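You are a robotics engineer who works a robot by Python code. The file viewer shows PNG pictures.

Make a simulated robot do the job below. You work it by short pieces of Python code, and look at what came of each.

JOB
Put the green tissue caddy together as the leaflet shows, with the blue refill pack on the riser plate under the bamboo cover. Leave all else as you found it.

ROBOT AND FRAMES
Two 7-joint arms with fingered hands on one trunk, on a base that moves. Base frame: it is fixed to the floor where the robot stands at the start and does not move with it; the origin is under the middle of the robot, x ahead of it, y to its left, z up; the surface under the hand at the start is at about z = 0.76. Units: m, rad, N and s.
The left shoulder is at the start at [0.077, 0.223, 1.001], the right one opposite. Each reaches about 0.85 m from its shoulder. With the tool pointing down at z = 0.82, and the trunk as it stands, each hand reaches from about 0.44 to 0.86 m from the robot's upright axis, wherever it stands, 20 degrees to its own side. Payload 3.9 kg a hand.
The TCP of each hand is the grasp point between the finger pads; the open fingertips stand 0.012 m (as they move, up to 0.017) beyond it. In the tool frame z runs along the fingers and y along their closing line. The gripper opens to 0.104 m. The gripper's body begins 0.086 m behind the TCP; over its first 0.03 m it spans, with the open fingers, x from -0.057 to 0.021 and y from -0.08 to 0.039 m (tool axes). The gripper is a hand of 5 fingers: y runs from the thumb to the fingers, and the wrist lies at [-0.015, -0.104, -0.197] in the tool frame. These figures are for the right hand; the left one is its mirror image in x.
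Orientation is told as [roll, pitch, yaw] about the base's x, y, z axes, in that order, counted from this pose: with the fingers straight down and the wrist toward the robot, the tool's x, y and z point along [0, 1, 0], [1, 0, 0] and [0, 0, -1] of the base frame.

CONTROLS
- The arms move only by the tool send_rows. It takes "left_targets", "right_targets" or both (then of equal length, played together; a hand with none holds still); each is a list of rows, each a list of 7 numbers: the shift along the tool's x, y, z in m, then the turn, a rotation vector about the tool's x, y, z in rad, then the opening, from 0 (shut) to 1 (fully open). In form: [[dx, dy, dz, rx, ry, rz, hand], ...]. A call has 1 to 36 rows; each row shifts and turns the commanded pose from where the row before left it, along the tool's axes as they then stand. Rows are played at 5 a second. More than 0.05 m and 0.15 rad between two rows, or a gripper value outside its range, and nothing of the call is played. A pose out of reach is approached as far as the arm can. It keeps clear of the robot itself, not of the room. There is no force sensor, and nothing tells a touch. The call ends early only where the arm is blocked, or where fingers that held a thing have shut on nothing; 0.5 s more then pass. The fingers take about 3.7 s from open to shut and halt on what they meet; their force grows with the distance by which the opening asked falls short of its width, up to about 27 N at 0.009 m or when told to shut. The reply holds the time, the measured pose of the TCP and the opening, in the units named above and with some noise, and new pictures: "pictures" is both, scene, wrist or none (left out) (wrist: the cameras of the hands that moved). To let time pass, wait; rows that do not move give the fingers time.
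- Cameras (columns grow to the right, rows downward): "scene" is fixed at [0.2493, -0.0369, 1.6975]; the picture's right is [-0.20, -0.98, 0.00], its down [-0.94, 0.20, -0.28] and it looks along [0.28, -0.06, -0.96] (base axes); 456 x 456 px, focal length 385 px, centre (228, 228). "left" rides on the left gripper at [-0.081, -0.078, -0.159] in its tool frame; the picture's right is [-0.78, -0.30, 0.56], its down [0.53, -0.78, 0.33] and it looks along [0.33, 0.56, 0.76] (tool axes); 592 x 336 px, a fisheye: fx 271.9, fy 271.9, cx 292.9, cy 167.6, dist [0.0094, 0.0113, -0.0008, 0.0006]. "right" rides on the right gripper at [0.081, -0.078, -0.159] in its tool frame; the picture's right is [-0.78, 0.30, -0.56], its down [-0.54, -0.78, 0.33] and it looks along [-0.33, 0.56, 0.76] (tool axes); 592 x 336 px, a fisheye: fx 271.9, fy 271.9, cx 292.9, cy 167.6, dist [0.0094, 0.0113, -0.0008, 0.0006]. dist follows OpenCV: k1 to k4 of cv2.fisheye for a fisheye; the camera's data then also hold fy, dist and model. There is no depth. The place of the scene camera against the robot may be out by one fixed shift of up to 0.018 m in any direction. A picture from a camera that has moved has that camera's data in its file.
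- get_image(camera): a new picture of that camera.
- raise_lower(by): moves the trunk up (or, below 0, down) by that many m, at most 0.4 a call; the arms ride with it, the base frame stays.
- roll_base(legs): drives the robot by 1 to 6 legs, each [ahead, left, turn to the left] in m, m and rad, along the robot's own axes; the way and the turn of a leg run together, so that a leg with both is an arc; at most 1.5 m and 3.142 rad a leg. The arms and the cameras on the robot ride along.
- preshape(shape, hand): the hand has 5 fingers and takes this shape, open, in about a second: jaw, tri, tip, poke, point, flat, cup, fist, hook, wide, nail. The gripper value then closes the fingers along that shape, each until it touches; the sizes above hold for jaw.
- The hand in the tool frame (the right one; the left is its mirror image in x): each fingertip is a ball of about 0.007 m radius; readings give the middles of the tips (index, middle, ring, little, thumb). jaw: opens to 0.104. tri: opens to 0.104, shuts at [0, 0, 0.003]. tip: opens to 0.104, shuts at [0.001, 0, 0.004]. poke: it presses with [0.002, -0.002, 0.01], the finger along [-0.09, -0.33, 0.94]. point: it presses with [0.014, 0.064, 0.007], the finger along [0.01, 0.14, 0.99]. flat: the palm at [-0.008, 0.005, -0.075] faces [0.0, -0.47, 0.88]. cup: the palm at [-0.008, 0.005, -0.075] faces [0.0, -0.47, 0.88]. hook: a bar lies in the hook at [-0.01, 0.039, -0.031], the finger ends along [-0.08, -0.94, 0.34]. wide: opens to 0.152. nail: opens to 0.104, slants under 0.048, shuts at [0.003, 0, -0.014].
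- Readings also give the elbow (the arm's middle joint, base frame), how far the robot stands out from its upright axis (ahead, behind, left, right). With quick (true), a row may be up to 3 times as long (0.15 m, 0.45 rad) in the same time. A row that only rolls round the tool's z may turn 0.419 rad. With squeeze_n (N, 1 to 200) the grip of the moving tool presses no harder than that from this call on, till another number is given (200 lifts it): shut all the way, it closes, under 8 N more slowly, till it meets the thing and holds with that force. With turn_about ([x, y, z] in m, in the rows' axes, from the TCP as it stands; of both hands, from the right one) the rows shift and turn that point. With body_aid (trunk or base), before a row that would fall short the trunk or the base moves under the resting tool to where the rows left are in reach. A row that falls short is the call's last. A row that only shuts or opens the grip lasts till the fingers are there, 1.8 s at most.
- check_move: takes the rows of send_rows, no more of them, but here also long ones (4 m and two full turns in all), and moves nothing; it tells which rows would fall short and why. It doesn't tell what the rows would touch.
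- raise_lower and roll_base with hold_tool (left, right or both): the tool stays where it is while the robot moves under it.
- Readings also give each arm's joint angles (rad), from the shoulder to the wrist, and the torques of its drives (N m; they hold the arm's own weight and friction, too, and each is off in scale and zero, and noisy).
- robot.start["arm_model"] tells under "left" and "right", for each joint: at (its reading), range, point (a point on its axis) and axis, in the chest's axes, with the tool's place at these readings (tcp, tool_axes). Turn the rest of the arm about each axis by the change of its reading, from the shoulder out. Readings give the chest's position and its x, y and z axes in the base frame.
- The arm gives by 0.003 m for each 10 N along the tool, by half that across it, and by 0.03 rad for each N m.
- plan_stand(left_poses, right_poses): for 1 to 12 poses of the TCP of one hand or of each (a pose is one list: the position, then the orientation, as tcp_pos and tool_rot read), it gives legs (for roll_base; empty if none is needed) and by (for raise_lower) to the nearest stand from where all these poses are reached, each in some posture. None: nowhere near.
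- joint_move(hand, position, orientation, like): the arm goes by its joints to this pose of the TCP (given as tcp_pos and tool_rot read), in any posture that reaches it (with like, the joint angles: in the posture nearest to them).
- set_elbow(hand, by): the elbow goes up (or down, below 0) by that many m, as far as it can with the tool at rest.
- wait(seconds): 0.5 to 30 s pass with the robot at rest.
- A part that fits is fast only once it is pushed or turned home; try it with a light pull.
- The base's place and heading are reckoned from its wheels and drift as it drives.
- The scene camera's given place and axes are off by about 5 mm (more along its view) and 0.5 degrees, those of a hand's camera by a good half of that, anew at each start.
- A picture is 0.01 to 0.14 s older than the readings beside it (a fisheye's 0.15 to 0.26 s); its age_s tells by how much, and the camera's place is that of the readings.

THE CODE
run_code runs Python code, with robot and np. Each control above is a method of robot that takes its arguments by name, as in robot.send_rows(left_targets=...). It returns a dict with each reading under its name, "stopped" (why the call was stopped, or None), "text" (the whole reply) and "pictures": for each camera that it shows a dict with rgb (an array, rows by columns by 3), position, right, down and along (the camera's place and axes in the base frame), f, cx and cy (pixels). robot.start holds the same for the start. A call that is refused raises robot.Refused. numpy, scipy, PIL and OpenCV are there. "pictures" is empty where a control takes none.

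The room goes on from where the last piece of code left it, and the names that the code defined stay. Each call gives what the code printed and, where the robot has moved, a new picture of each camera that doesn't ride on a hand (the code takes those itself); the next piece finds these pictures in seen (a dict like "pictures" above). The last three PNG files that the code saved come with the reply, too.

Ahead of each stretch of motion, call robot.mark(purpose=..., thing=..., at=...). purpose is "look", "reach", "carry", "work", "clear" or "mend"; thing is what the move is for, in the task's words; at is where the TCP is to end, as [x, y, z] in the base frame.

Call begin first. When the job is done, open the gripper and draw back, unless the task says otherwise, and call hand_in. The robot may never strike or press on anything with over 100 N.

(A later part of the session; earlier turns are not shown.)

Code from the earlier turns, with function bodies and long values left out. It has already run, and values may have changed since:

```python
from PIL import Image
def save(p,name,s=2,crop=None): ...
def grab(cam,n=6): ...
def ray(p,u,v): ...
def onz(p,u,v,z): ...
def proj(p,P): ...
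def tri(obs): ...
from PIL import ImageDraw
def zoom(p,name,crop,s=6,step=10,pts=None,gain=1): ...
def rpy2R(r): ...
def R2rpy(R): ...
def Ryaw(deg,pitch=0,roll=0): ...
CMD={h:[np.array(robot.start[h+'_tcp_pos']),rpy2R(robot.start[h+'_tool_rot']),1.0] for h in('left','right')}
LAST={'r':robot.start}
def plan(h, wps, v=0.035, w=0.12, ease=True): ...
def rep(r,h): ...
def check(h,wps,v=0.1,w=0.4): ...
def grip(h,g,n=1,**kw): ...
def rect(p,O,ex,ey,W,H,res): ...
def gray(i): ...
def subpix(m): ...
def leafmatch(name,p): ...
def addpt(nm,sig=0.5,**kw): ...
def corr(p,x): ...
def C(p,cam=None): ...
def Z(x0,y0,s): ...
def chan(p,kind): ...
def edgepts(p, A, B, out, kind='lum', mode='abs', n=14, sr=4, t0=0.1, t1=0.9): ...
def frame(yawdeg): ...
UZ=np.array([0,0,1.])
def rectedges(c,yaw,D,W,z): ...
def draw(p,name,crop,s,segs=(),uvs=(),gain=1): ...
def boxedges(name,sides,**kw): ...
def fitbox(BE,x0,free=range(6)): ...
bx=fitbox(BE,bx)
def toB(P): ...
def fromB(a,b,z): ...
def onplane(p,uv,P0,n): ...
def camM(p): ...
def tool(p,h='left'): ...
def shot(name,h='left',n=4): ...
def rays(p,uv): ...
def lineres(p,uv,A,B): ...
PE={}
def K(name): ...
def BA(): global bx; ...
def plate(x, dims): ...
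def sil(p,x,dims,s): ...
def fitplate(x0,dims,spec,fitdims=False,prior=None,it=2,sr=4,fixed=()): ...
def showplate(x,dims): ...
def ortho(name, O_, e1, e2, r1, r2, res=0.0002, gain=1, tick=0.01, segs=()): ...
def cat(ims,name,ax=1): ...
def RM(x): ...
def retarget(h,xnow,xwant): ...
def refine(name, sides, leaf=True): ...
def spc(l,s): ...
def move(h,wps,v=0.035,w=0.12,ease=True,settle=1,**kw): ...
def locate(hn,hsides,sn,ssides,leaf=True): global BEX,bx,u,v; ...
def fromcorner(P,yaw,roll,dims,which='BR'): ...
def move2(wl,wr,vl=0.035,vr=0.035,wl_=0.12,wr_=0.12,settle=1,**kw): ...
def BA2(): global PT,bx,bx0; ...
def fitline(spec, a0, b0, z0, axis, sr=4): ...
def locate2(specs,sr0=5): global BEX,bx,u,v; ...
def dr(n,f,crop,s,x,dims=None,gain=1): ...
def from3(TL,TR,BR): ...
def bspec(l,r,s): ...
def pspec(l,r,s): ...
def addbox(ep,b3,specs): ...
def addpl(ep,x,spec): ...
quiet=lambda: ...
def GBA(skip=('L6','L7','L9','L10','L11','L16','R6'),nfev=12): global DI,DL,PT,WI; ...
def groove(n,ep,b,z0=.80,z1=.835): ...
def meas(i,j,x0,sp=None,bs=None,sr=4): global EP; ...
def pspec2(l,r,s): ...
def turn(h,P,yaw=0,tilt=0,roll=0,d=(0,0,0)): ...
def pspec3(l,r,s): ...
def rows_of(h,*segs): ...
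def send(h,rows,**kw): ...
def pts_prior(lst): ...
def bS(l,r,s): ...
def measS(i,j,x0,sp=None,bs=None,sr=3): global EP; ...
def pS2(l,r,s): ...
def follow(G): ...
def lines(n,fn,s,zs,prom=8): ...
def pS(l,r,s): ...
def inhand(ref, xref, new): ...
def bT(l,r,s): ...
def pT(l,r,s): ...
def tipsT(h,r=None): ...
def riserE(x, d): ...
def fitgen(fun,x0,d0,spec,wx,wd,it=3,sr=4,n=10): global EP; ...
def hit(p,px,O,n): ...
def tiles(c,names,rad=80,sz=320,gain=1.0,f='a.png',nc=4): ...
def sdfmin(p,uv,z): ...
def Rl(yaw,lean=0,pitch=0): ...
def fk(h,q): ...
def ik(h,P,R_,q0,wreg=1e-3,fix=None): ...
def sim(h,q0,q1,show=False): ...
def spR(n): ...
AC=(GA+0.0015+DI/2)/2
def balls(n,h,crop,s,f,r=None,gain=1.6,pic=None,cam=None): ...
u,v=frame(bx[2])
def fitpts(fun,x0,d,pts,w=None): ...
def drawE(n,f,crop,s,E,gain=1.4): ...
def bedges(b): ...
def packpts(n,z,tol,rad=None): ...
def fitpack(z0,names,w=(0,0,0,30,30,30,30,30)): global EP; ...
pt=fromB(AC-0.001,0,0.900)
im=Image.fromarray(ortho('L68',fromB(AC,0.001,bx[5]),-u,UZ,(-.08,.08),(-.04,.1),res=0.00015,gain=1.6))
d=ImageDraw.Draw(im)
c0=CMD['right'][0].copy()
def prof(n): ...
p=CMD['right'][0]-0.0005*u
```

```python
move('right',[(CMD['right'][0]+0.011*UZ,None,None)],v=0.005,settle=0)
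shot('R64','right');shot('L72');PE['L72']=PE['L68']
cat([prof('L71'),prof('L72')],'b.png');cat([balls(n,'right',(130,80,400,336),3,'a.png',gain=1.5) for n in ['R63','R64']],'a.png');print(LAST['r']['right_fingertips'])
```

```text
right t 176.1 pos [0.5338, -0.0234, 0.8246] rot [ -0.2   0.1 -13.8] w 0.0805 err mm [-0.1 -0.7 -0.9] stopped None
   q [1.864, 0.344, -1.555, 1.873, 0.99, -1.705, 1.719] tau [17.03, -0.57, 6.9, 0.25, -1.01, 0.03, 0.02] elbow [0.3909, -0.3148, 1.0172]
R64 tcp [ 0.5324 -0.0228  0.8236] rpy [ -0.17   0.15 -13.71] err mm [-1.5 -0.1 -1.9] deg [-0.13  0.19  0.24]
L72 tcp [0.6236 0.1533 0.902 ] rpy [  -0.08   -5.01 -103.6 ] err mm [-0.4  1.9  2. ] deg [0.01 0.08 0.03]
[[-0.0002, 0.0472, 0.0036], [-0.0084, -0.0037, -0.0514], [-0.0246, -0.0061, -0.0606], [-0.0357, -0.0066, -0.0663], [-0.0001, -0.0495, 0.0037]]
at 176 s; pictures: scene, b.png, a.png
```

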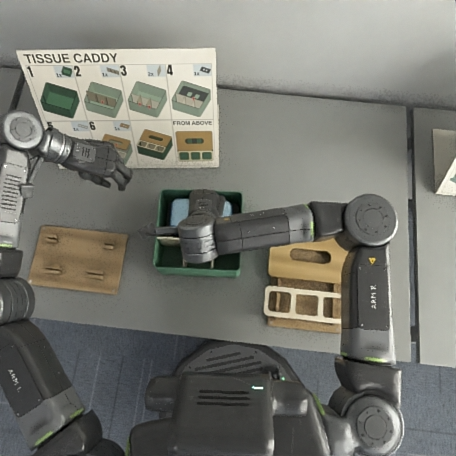

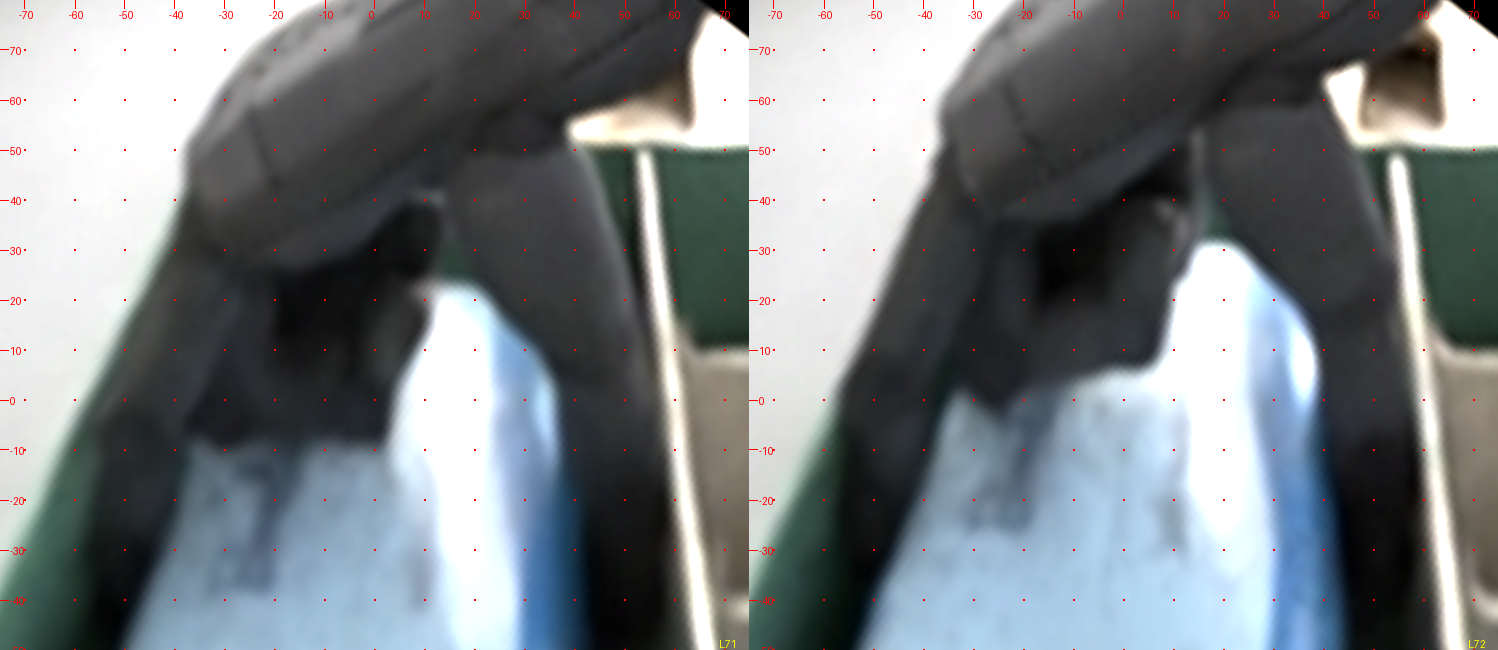

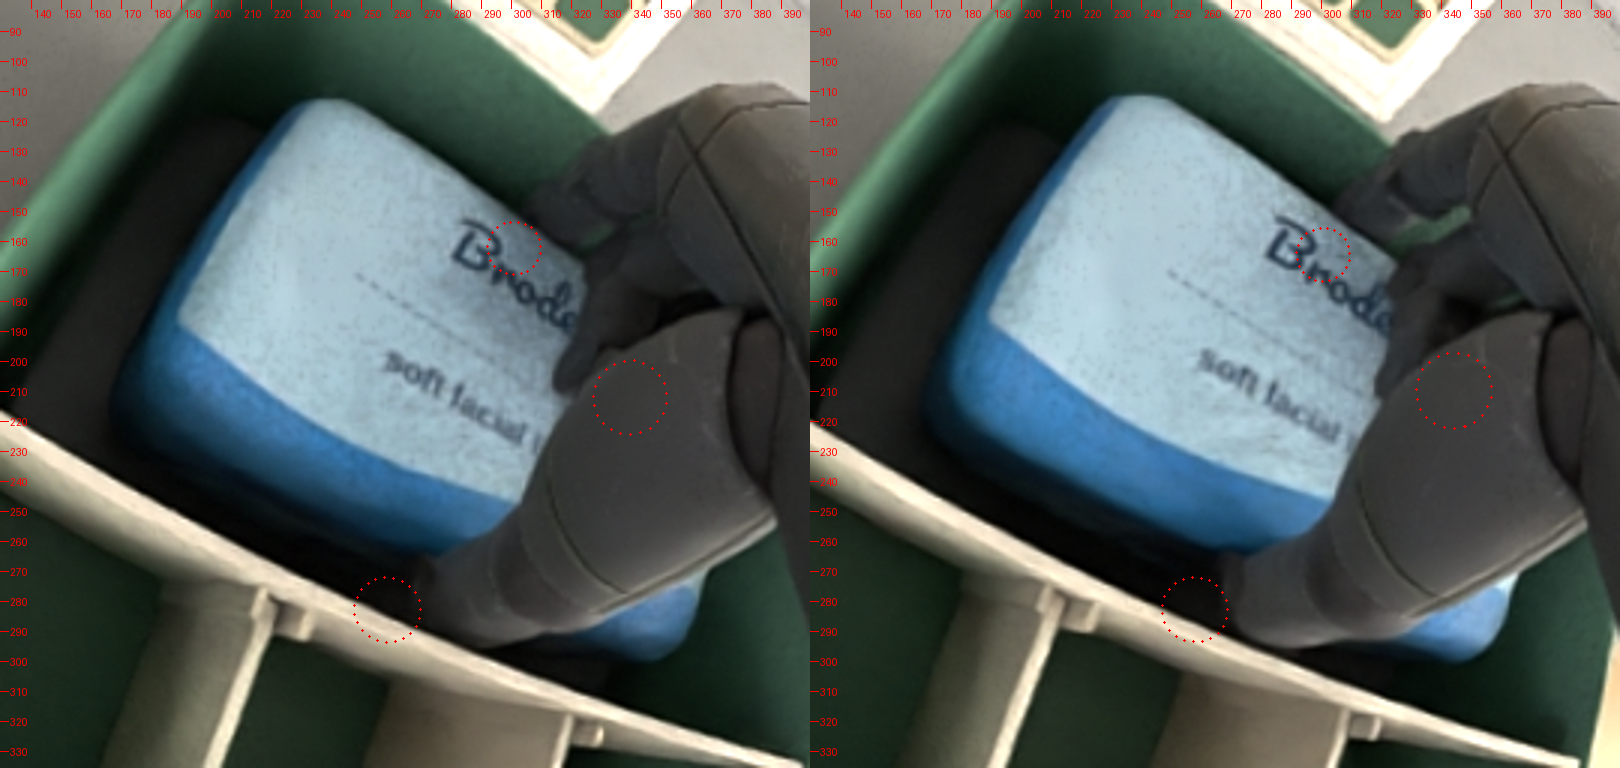

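```python
move('right',[(CMD['right'][0]-0.003*UZ+0.0005*u,None,0.865)],v=0.005,settle=3)
shot('R65','right');shot('L73');PE['L73']=PE['L68']
cat([prof('L71'),prof('L73')],'b.png');cat([balls(n,'right',(130,80,400,336),3,'a.png',gain=1.5) for n in ['R64','R65']],'a.png');print(LAST['r']['right_fingertips'])
```

```text
right t 177.5 pos [0.534, -0.0227, 0.8222] rot [ -0.1   0.1 -13.8] w 0.09 err mm [-0.3  0.1 -0.3] stopped None
   q [1.859, 0.34, -1.559, 1.866, 0.983, -1.7, 1.717] tau [15.65, -0.76, 6.61, -0.26, -0.8, 0.04, -0.11] elbow [0.3915, -0.3162, 1.0153]
R65 tcp [ 0.5334 -0.0221  0.8213] rpy [ -0.15  -0.02 -13.71] err mm [-1.   0.7 -1.2] deg [-0.15  0.02  0.25]
L73 tcp [0.6236 0.1534 0.9016] rpy [  -0.1    -5.02 -103.6 ] err mm [-0.3  2.   1.6] deg [0.   0.1  0.02]
[[0.0004, 0.0479, 0.0053], [-0.0088, -0.0026, -0.048], [-0.0248, -0.0068, -0.057], [-0.0357, -0.0083, -0.0638], [-0.0002, -0.0472, 0.004]]
at 178 s; pictures: scene, b.png, a.png
```

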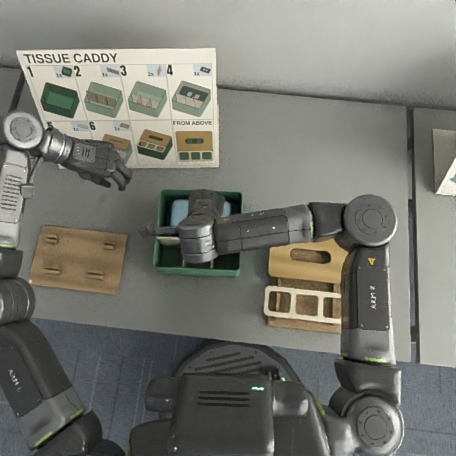

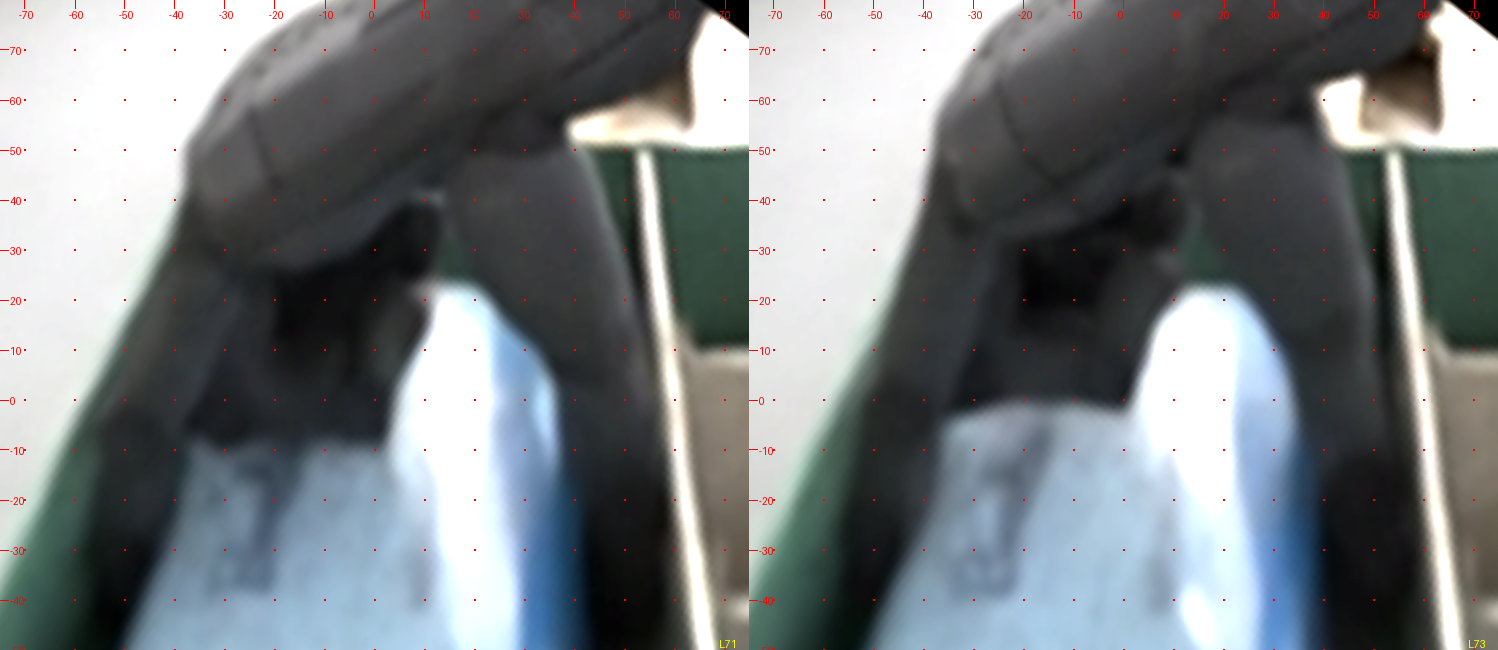

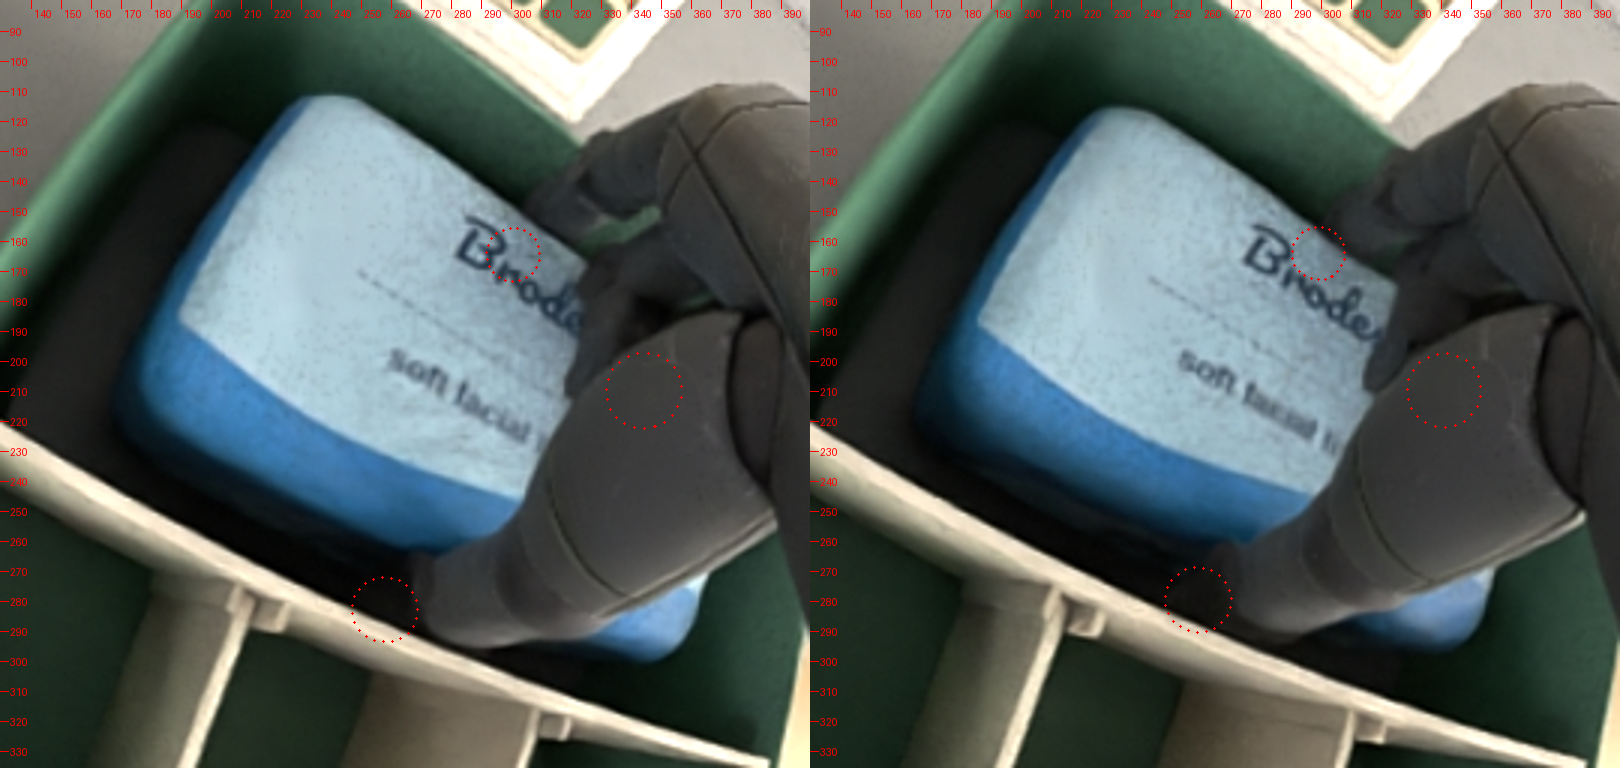

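```python
c0=CMD['right'][0].copy()
move('right',[(c0+0.001*UZ,None,0.83),(c0+0.010*UZ,None,0.83)],v=0.004,settle=0)
shot('R66','right');shot('L74');PE['L74']=PE['L68']
cat([prof('L73'),prof('L74')],'b.png');cat([balls(n,'right',(130,80,400,336),3,'a.png',gain=1.5) for n in ['R65','R66']],'a.png');print(LAST['r']['right_fingertips'])
EP=[];drawE('L74','c.png',(190,0,460,200),4,bedges(bx),gain=1.2)
```

```text
right t 178.9 pos [0.5341, -0.024, 0.8338] rot [ -0.1   0.1 -13.8] w 0.0833 err mm [-0.2 -1.2  1.3] stopped None
   q [1.873, 0.344, -1.543, 1.869, 1.0, -1.714, 1.709] tau [16.64, -1.0, 6.89, -0.02, -0.94, -0.06, 0.01] elbow [0.3942, -0.3101, 1.019]
R66 tcp [ 0.5322 -0.0234  0.8313] rpy [ -0.09   0.11 -13.73] err mm [-2.1 -0.6 -1.2] deg [-0.06  0.13  0.23]
L74 tcp [0.6235 0.1534 0.902 ] rpy [  -0.08   -5.01 -103.59] err mm [-0.5  2.   2. ] deg [0.01 0.08 0.04]
[[0.0003, 0.0486, 0.0045], [-0.0084, -0.0042, -0.0537], [-0.0251, -0.0057, -0.0599], [-0.037, -0.0079, -0.066], [-0.0001, -0.0479, 0.0028]]
at 179 s; pictures: scene, b.png, a.png, c.png
```

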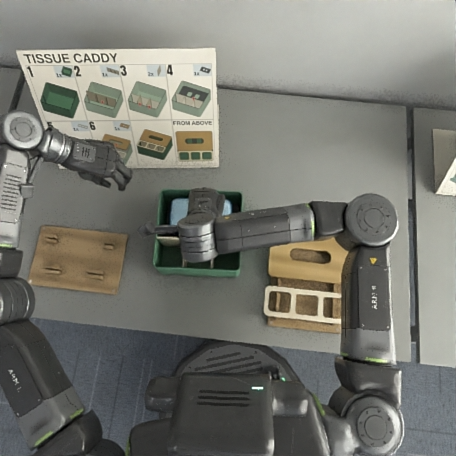

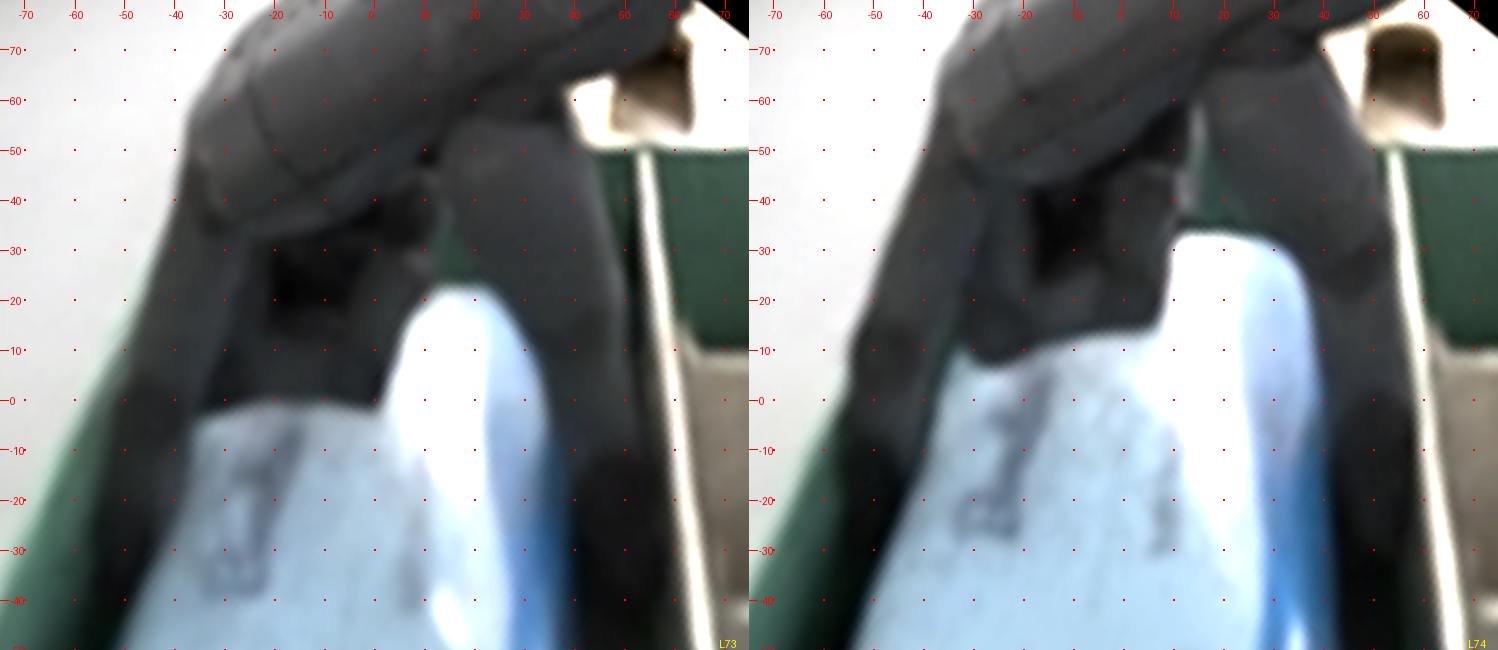

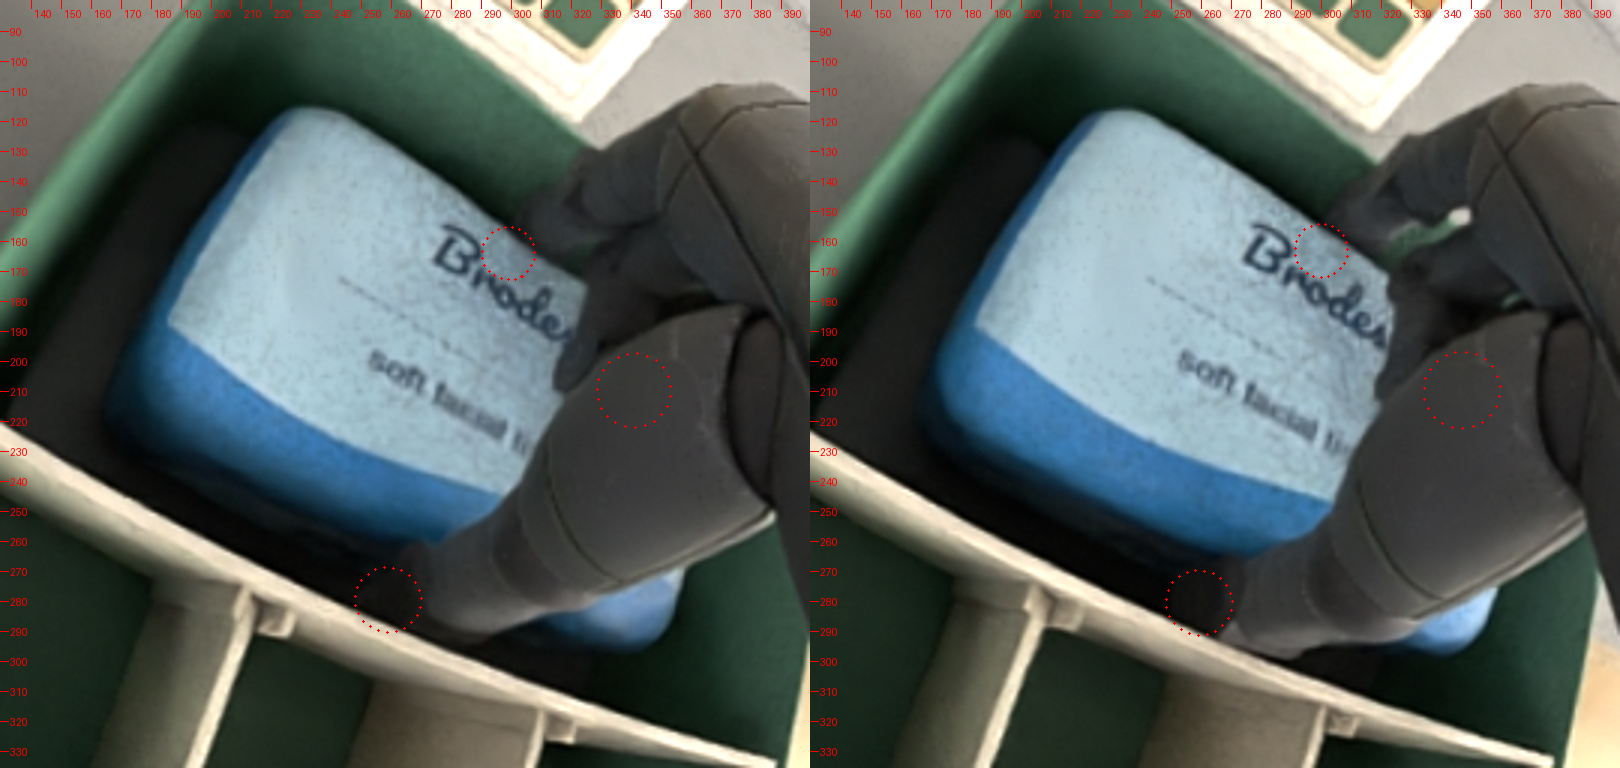

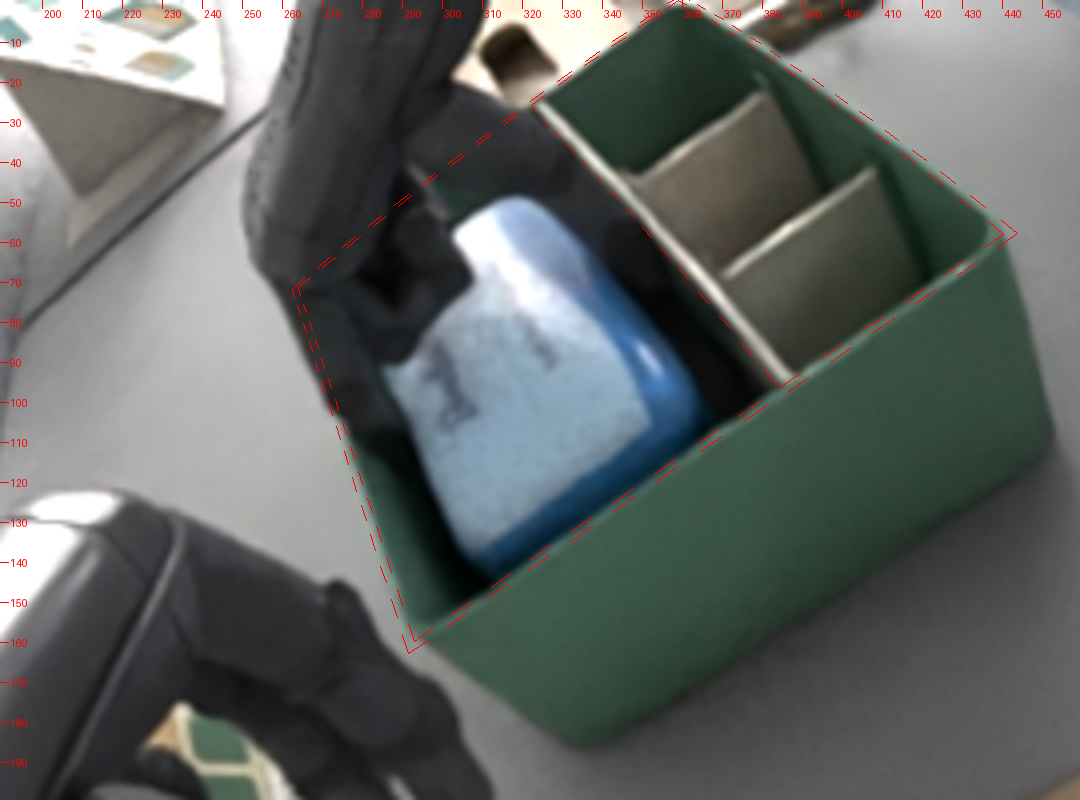

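```python
c0=CMD['right'][0].copy()
move('right',[(c0,None,0.865)],settle=3)
move('right',[(c0+0.009*UZ,None,0.865)],v=0.005,settle=0)
shot('R67','right');shot('L75');PE['L75']=PE['L68']
cat([prof('L73'),prof('L75')],'b.png');cat([balls(n,'right',(130,80,400,336),3,'a.png',gain=1.5) for n in ['R66','R67']],'a.png');print(LAST['r']['right_fingertips'])
EP=[];drawE('L75','c.png',(190,0,460,200),4,bedges(bx),gain=1.2)
```

```text
right t 180.7 pos [0.534, -0.024, 0.834] rot [ -0.1   0.2 -13.8] w 0.0883 err mm [-0.3 -1.2  1.5] stopped None
   q [1.873, 0.344, -1.541, 1.868, 1.002, -1.712, 1.707] tau [15.75, 0.22, 6.88, -0.42, -0.78, -0.04, -0.06] elbow [0.394, -0.3148, 1.0218]
right t 181.8 pos [0.5335, -0.0242, 0.8404] rot [ -0.2   0.2 -13.8] w 0.084 err mm [-0.8 -1.4 -1.1] stopped None
   q [1.89, 0.342, -1.543, 1.864, 1.021, -1.712, 1.705] tau [18.04, 0.05, 7.8, 0.04, -1.31, -0.16, 0.02] elbow [0.3919, -0.3163, 1.0273]
R67 tcp [ 0.5331 -0.0236  0.8404] rpy [ -0.16   0.18 -13.84] err mm [-1.3 -0.8 -1.1] deg [-0.12  0.22  0.12]
L75 tcp [0.6235 0.1534 0.902 ] rpy [  -0.07   -5.02 -103.6 ] err mm [-0.5  2.   2. ] deg [0.   0.07 0.02]
[[-0.0001, 0.0492, 0.0035], [-0.0076, -0.0039, -0.047], [-0.0252, -0.0077, -0.0544], [-0.0365, -0.0084, -0.0625], [0.0012, -0.0496, 0.0027]]
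at 182 s; pictures: scene, b.png, a.png, c.png
```

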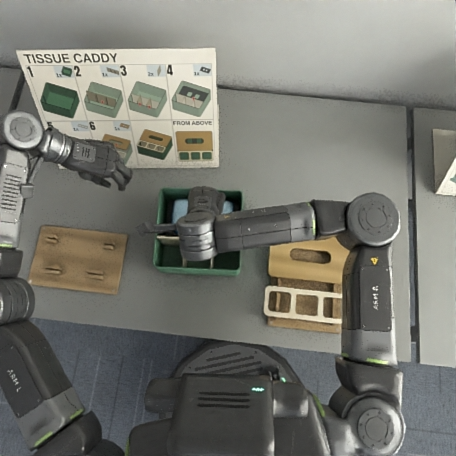

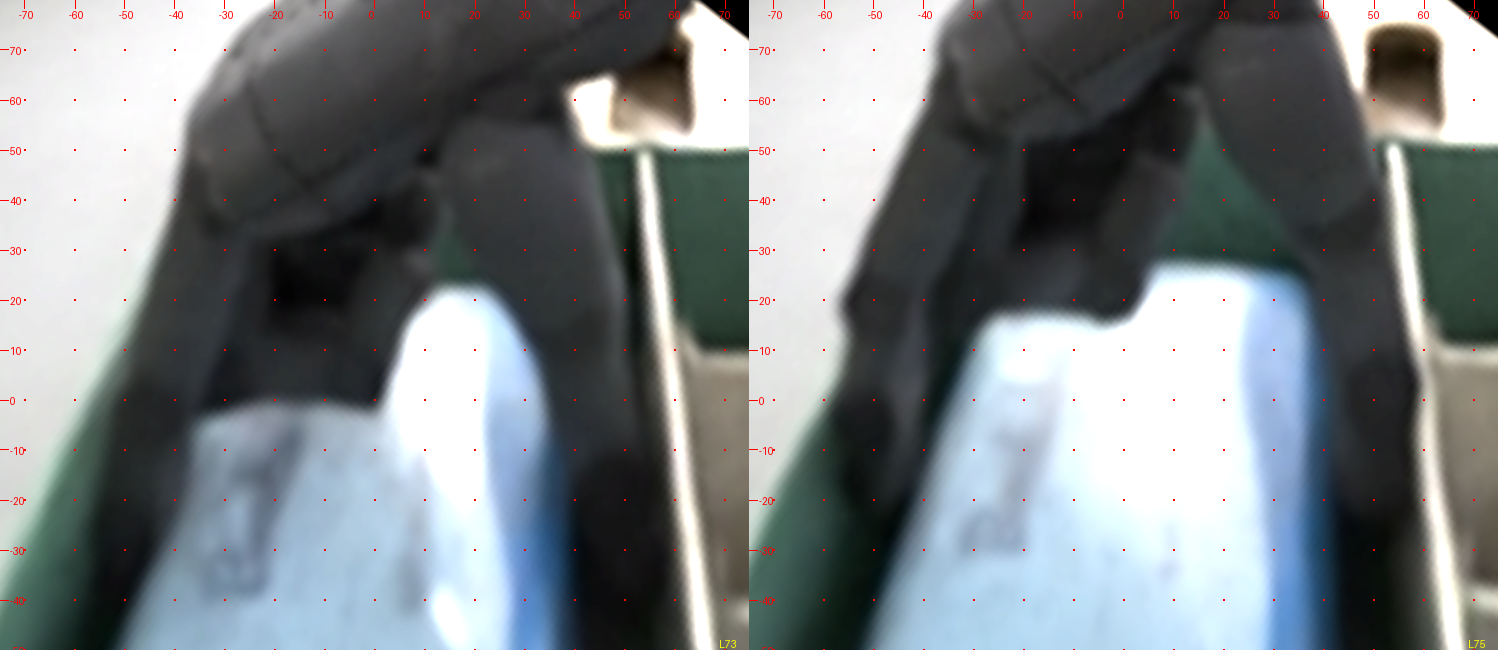

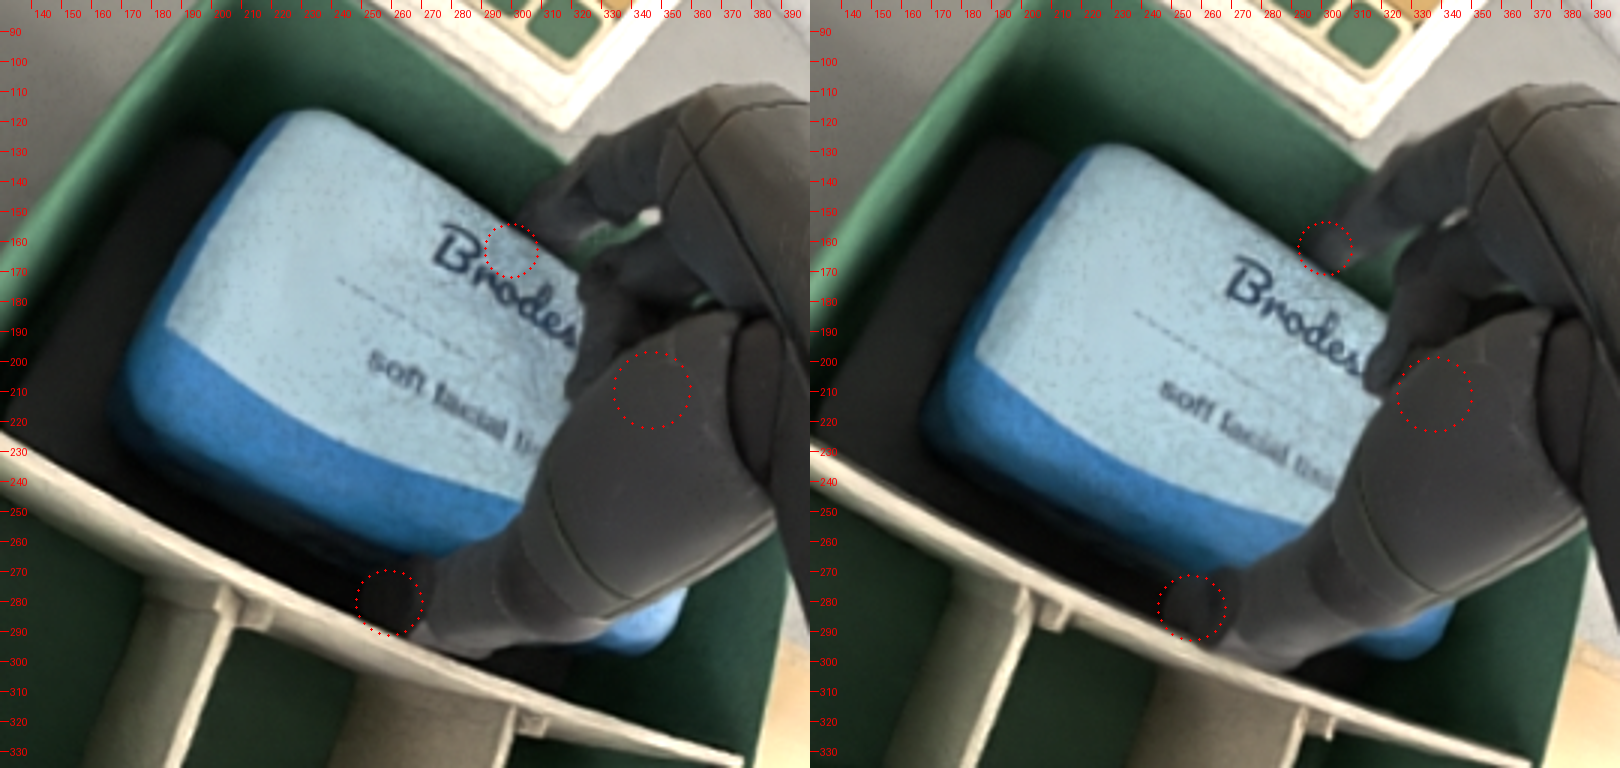

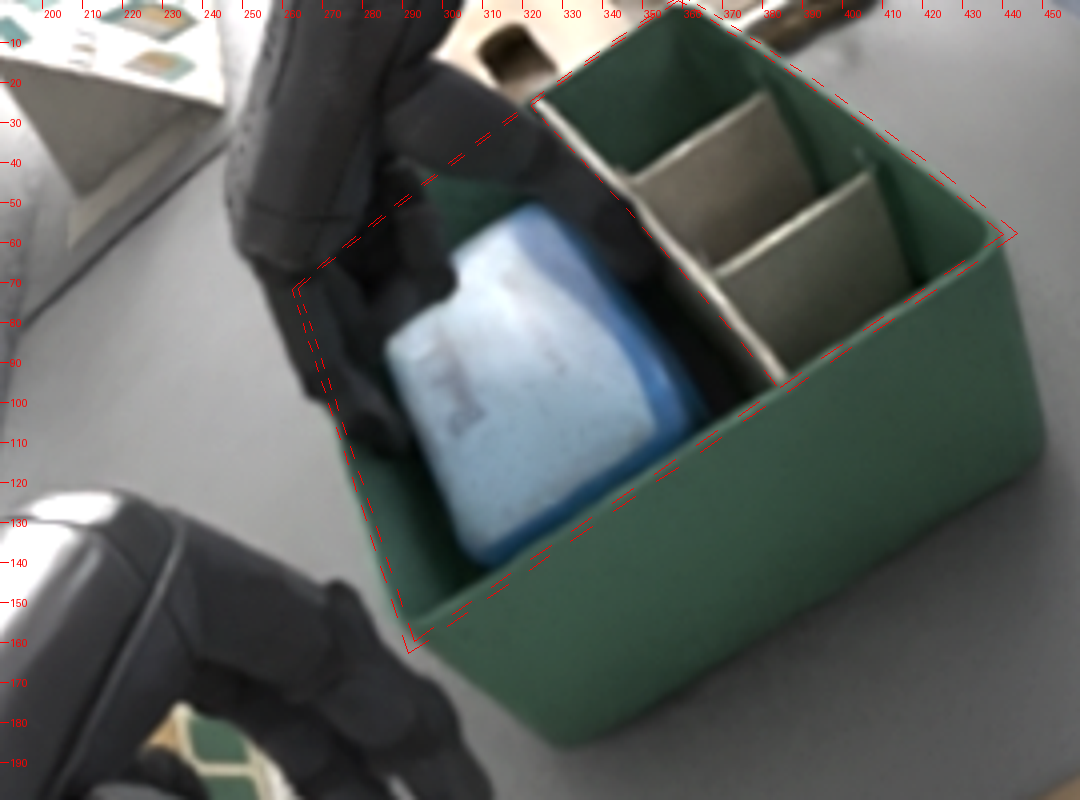

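```python
c0=CMD['right'][0].copy()
robot.mark(purpose='mend',thing='box',at=[float(x) for x in c0-0.005*UZ])
move('right',[(c0-0.005*UZ,None,0.865)],v=0.004,settle=0)
grip('right',0.78,1)
robot.mark(purpose='clear',thing='blue refill pack',at=[float(c0[0]),float(c0[1]),0.89])
move('right',[(c0+0.005*UZ,None,None)],v=0.005,settle=0)
shot('R68','right');shot('L76');PE['L76']=PE['L68']
cat([prof('L73'),prof('L76')],'b.png');cat([balls(n,'right',(130,80,400,336),3,'a.png',gain=1.5) for n in ['R67','R68']],'a.png');print(LAST['r']['right_fingertips'])
EP=[];drawE('L76','c.png',(190,0,460,200),4,bedges(bx),gain=1.2)
```

```text
right t 183.3 pos [0.5343, -0.0235, 0.8386] rot [ -0.1   0.9 -13.8] w 0.0881 err mm [-0.  -0.7  2.1] stopped None
   q [1.883, 0.34, -1.539, 1.848, 1.026, -1.705, 1.695] tau [14.71, -1.15, 6.34, 0.12, -0.63, 0.14, -0.12] elbow [0.3893, -0.3128, 1.028]
right t 184.9 pos [0.5339, -0.0224, 0.8375] rot [ -0.1   0.  -13.7] w 0.0835 err mm [-0.4  0.4  1. ] stopped None
   q [1.883, 0.34, -1.546, 1.859, 1.012, -1.707, 1.705] tau [15.75, 0.02, 6.26, -0.82, -0.65, -0.05, -0.07] elbow [0.3878, -0.3129, 1.0269]
   tips [[0.0009, 0.0425, 0.0055], [-0.0085, -0.0043, -0.0527], [-0.0247, -0.0067, -0.0617], [-0.0353, -0.0061, -0.0676], [0.0001, -0.0401, 0.003]]
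right t 186.2 pos [0.5348, -0.0228, 0.8473] rot [ -0.1   0.  -13.7] w 0.0896 err mm [ 0.5 -0.   0.8] stopped None
   q [1.897, 0.339, -1.531, 1.857, 1.03, -1.721, 1.696] tau [16.0, -0.56, 6.95, -0.55, -0.73, -0.14, 0.0] elbow [0.391, -0.3118, 1.0309]
R68 tcp [ 0.5344 -0.0224  0.8468] rpy [ -0.2   -0.   -13.69] err mm [0.1 0.4 0.3] deg [-0.19  0.04  0.27]
L76 tcp [0.6235 0.1534 0.902 ] rpy [  -0.07   -5.02 -103.59] err mm [-0.5  2.   2. ] deg [0.   0.07 0.03]
[[-0.0003, 0.0412, 0.0073], [-0.0093, -0.0043, -0.0501], [-0.0249, -0.0074, -0.0582], [-0.036, -0.008, -0.0635], [0.0002, -0.0462, 0.0041]]
at 187 s; pictures: scene, b.png, a.png, c.png
```

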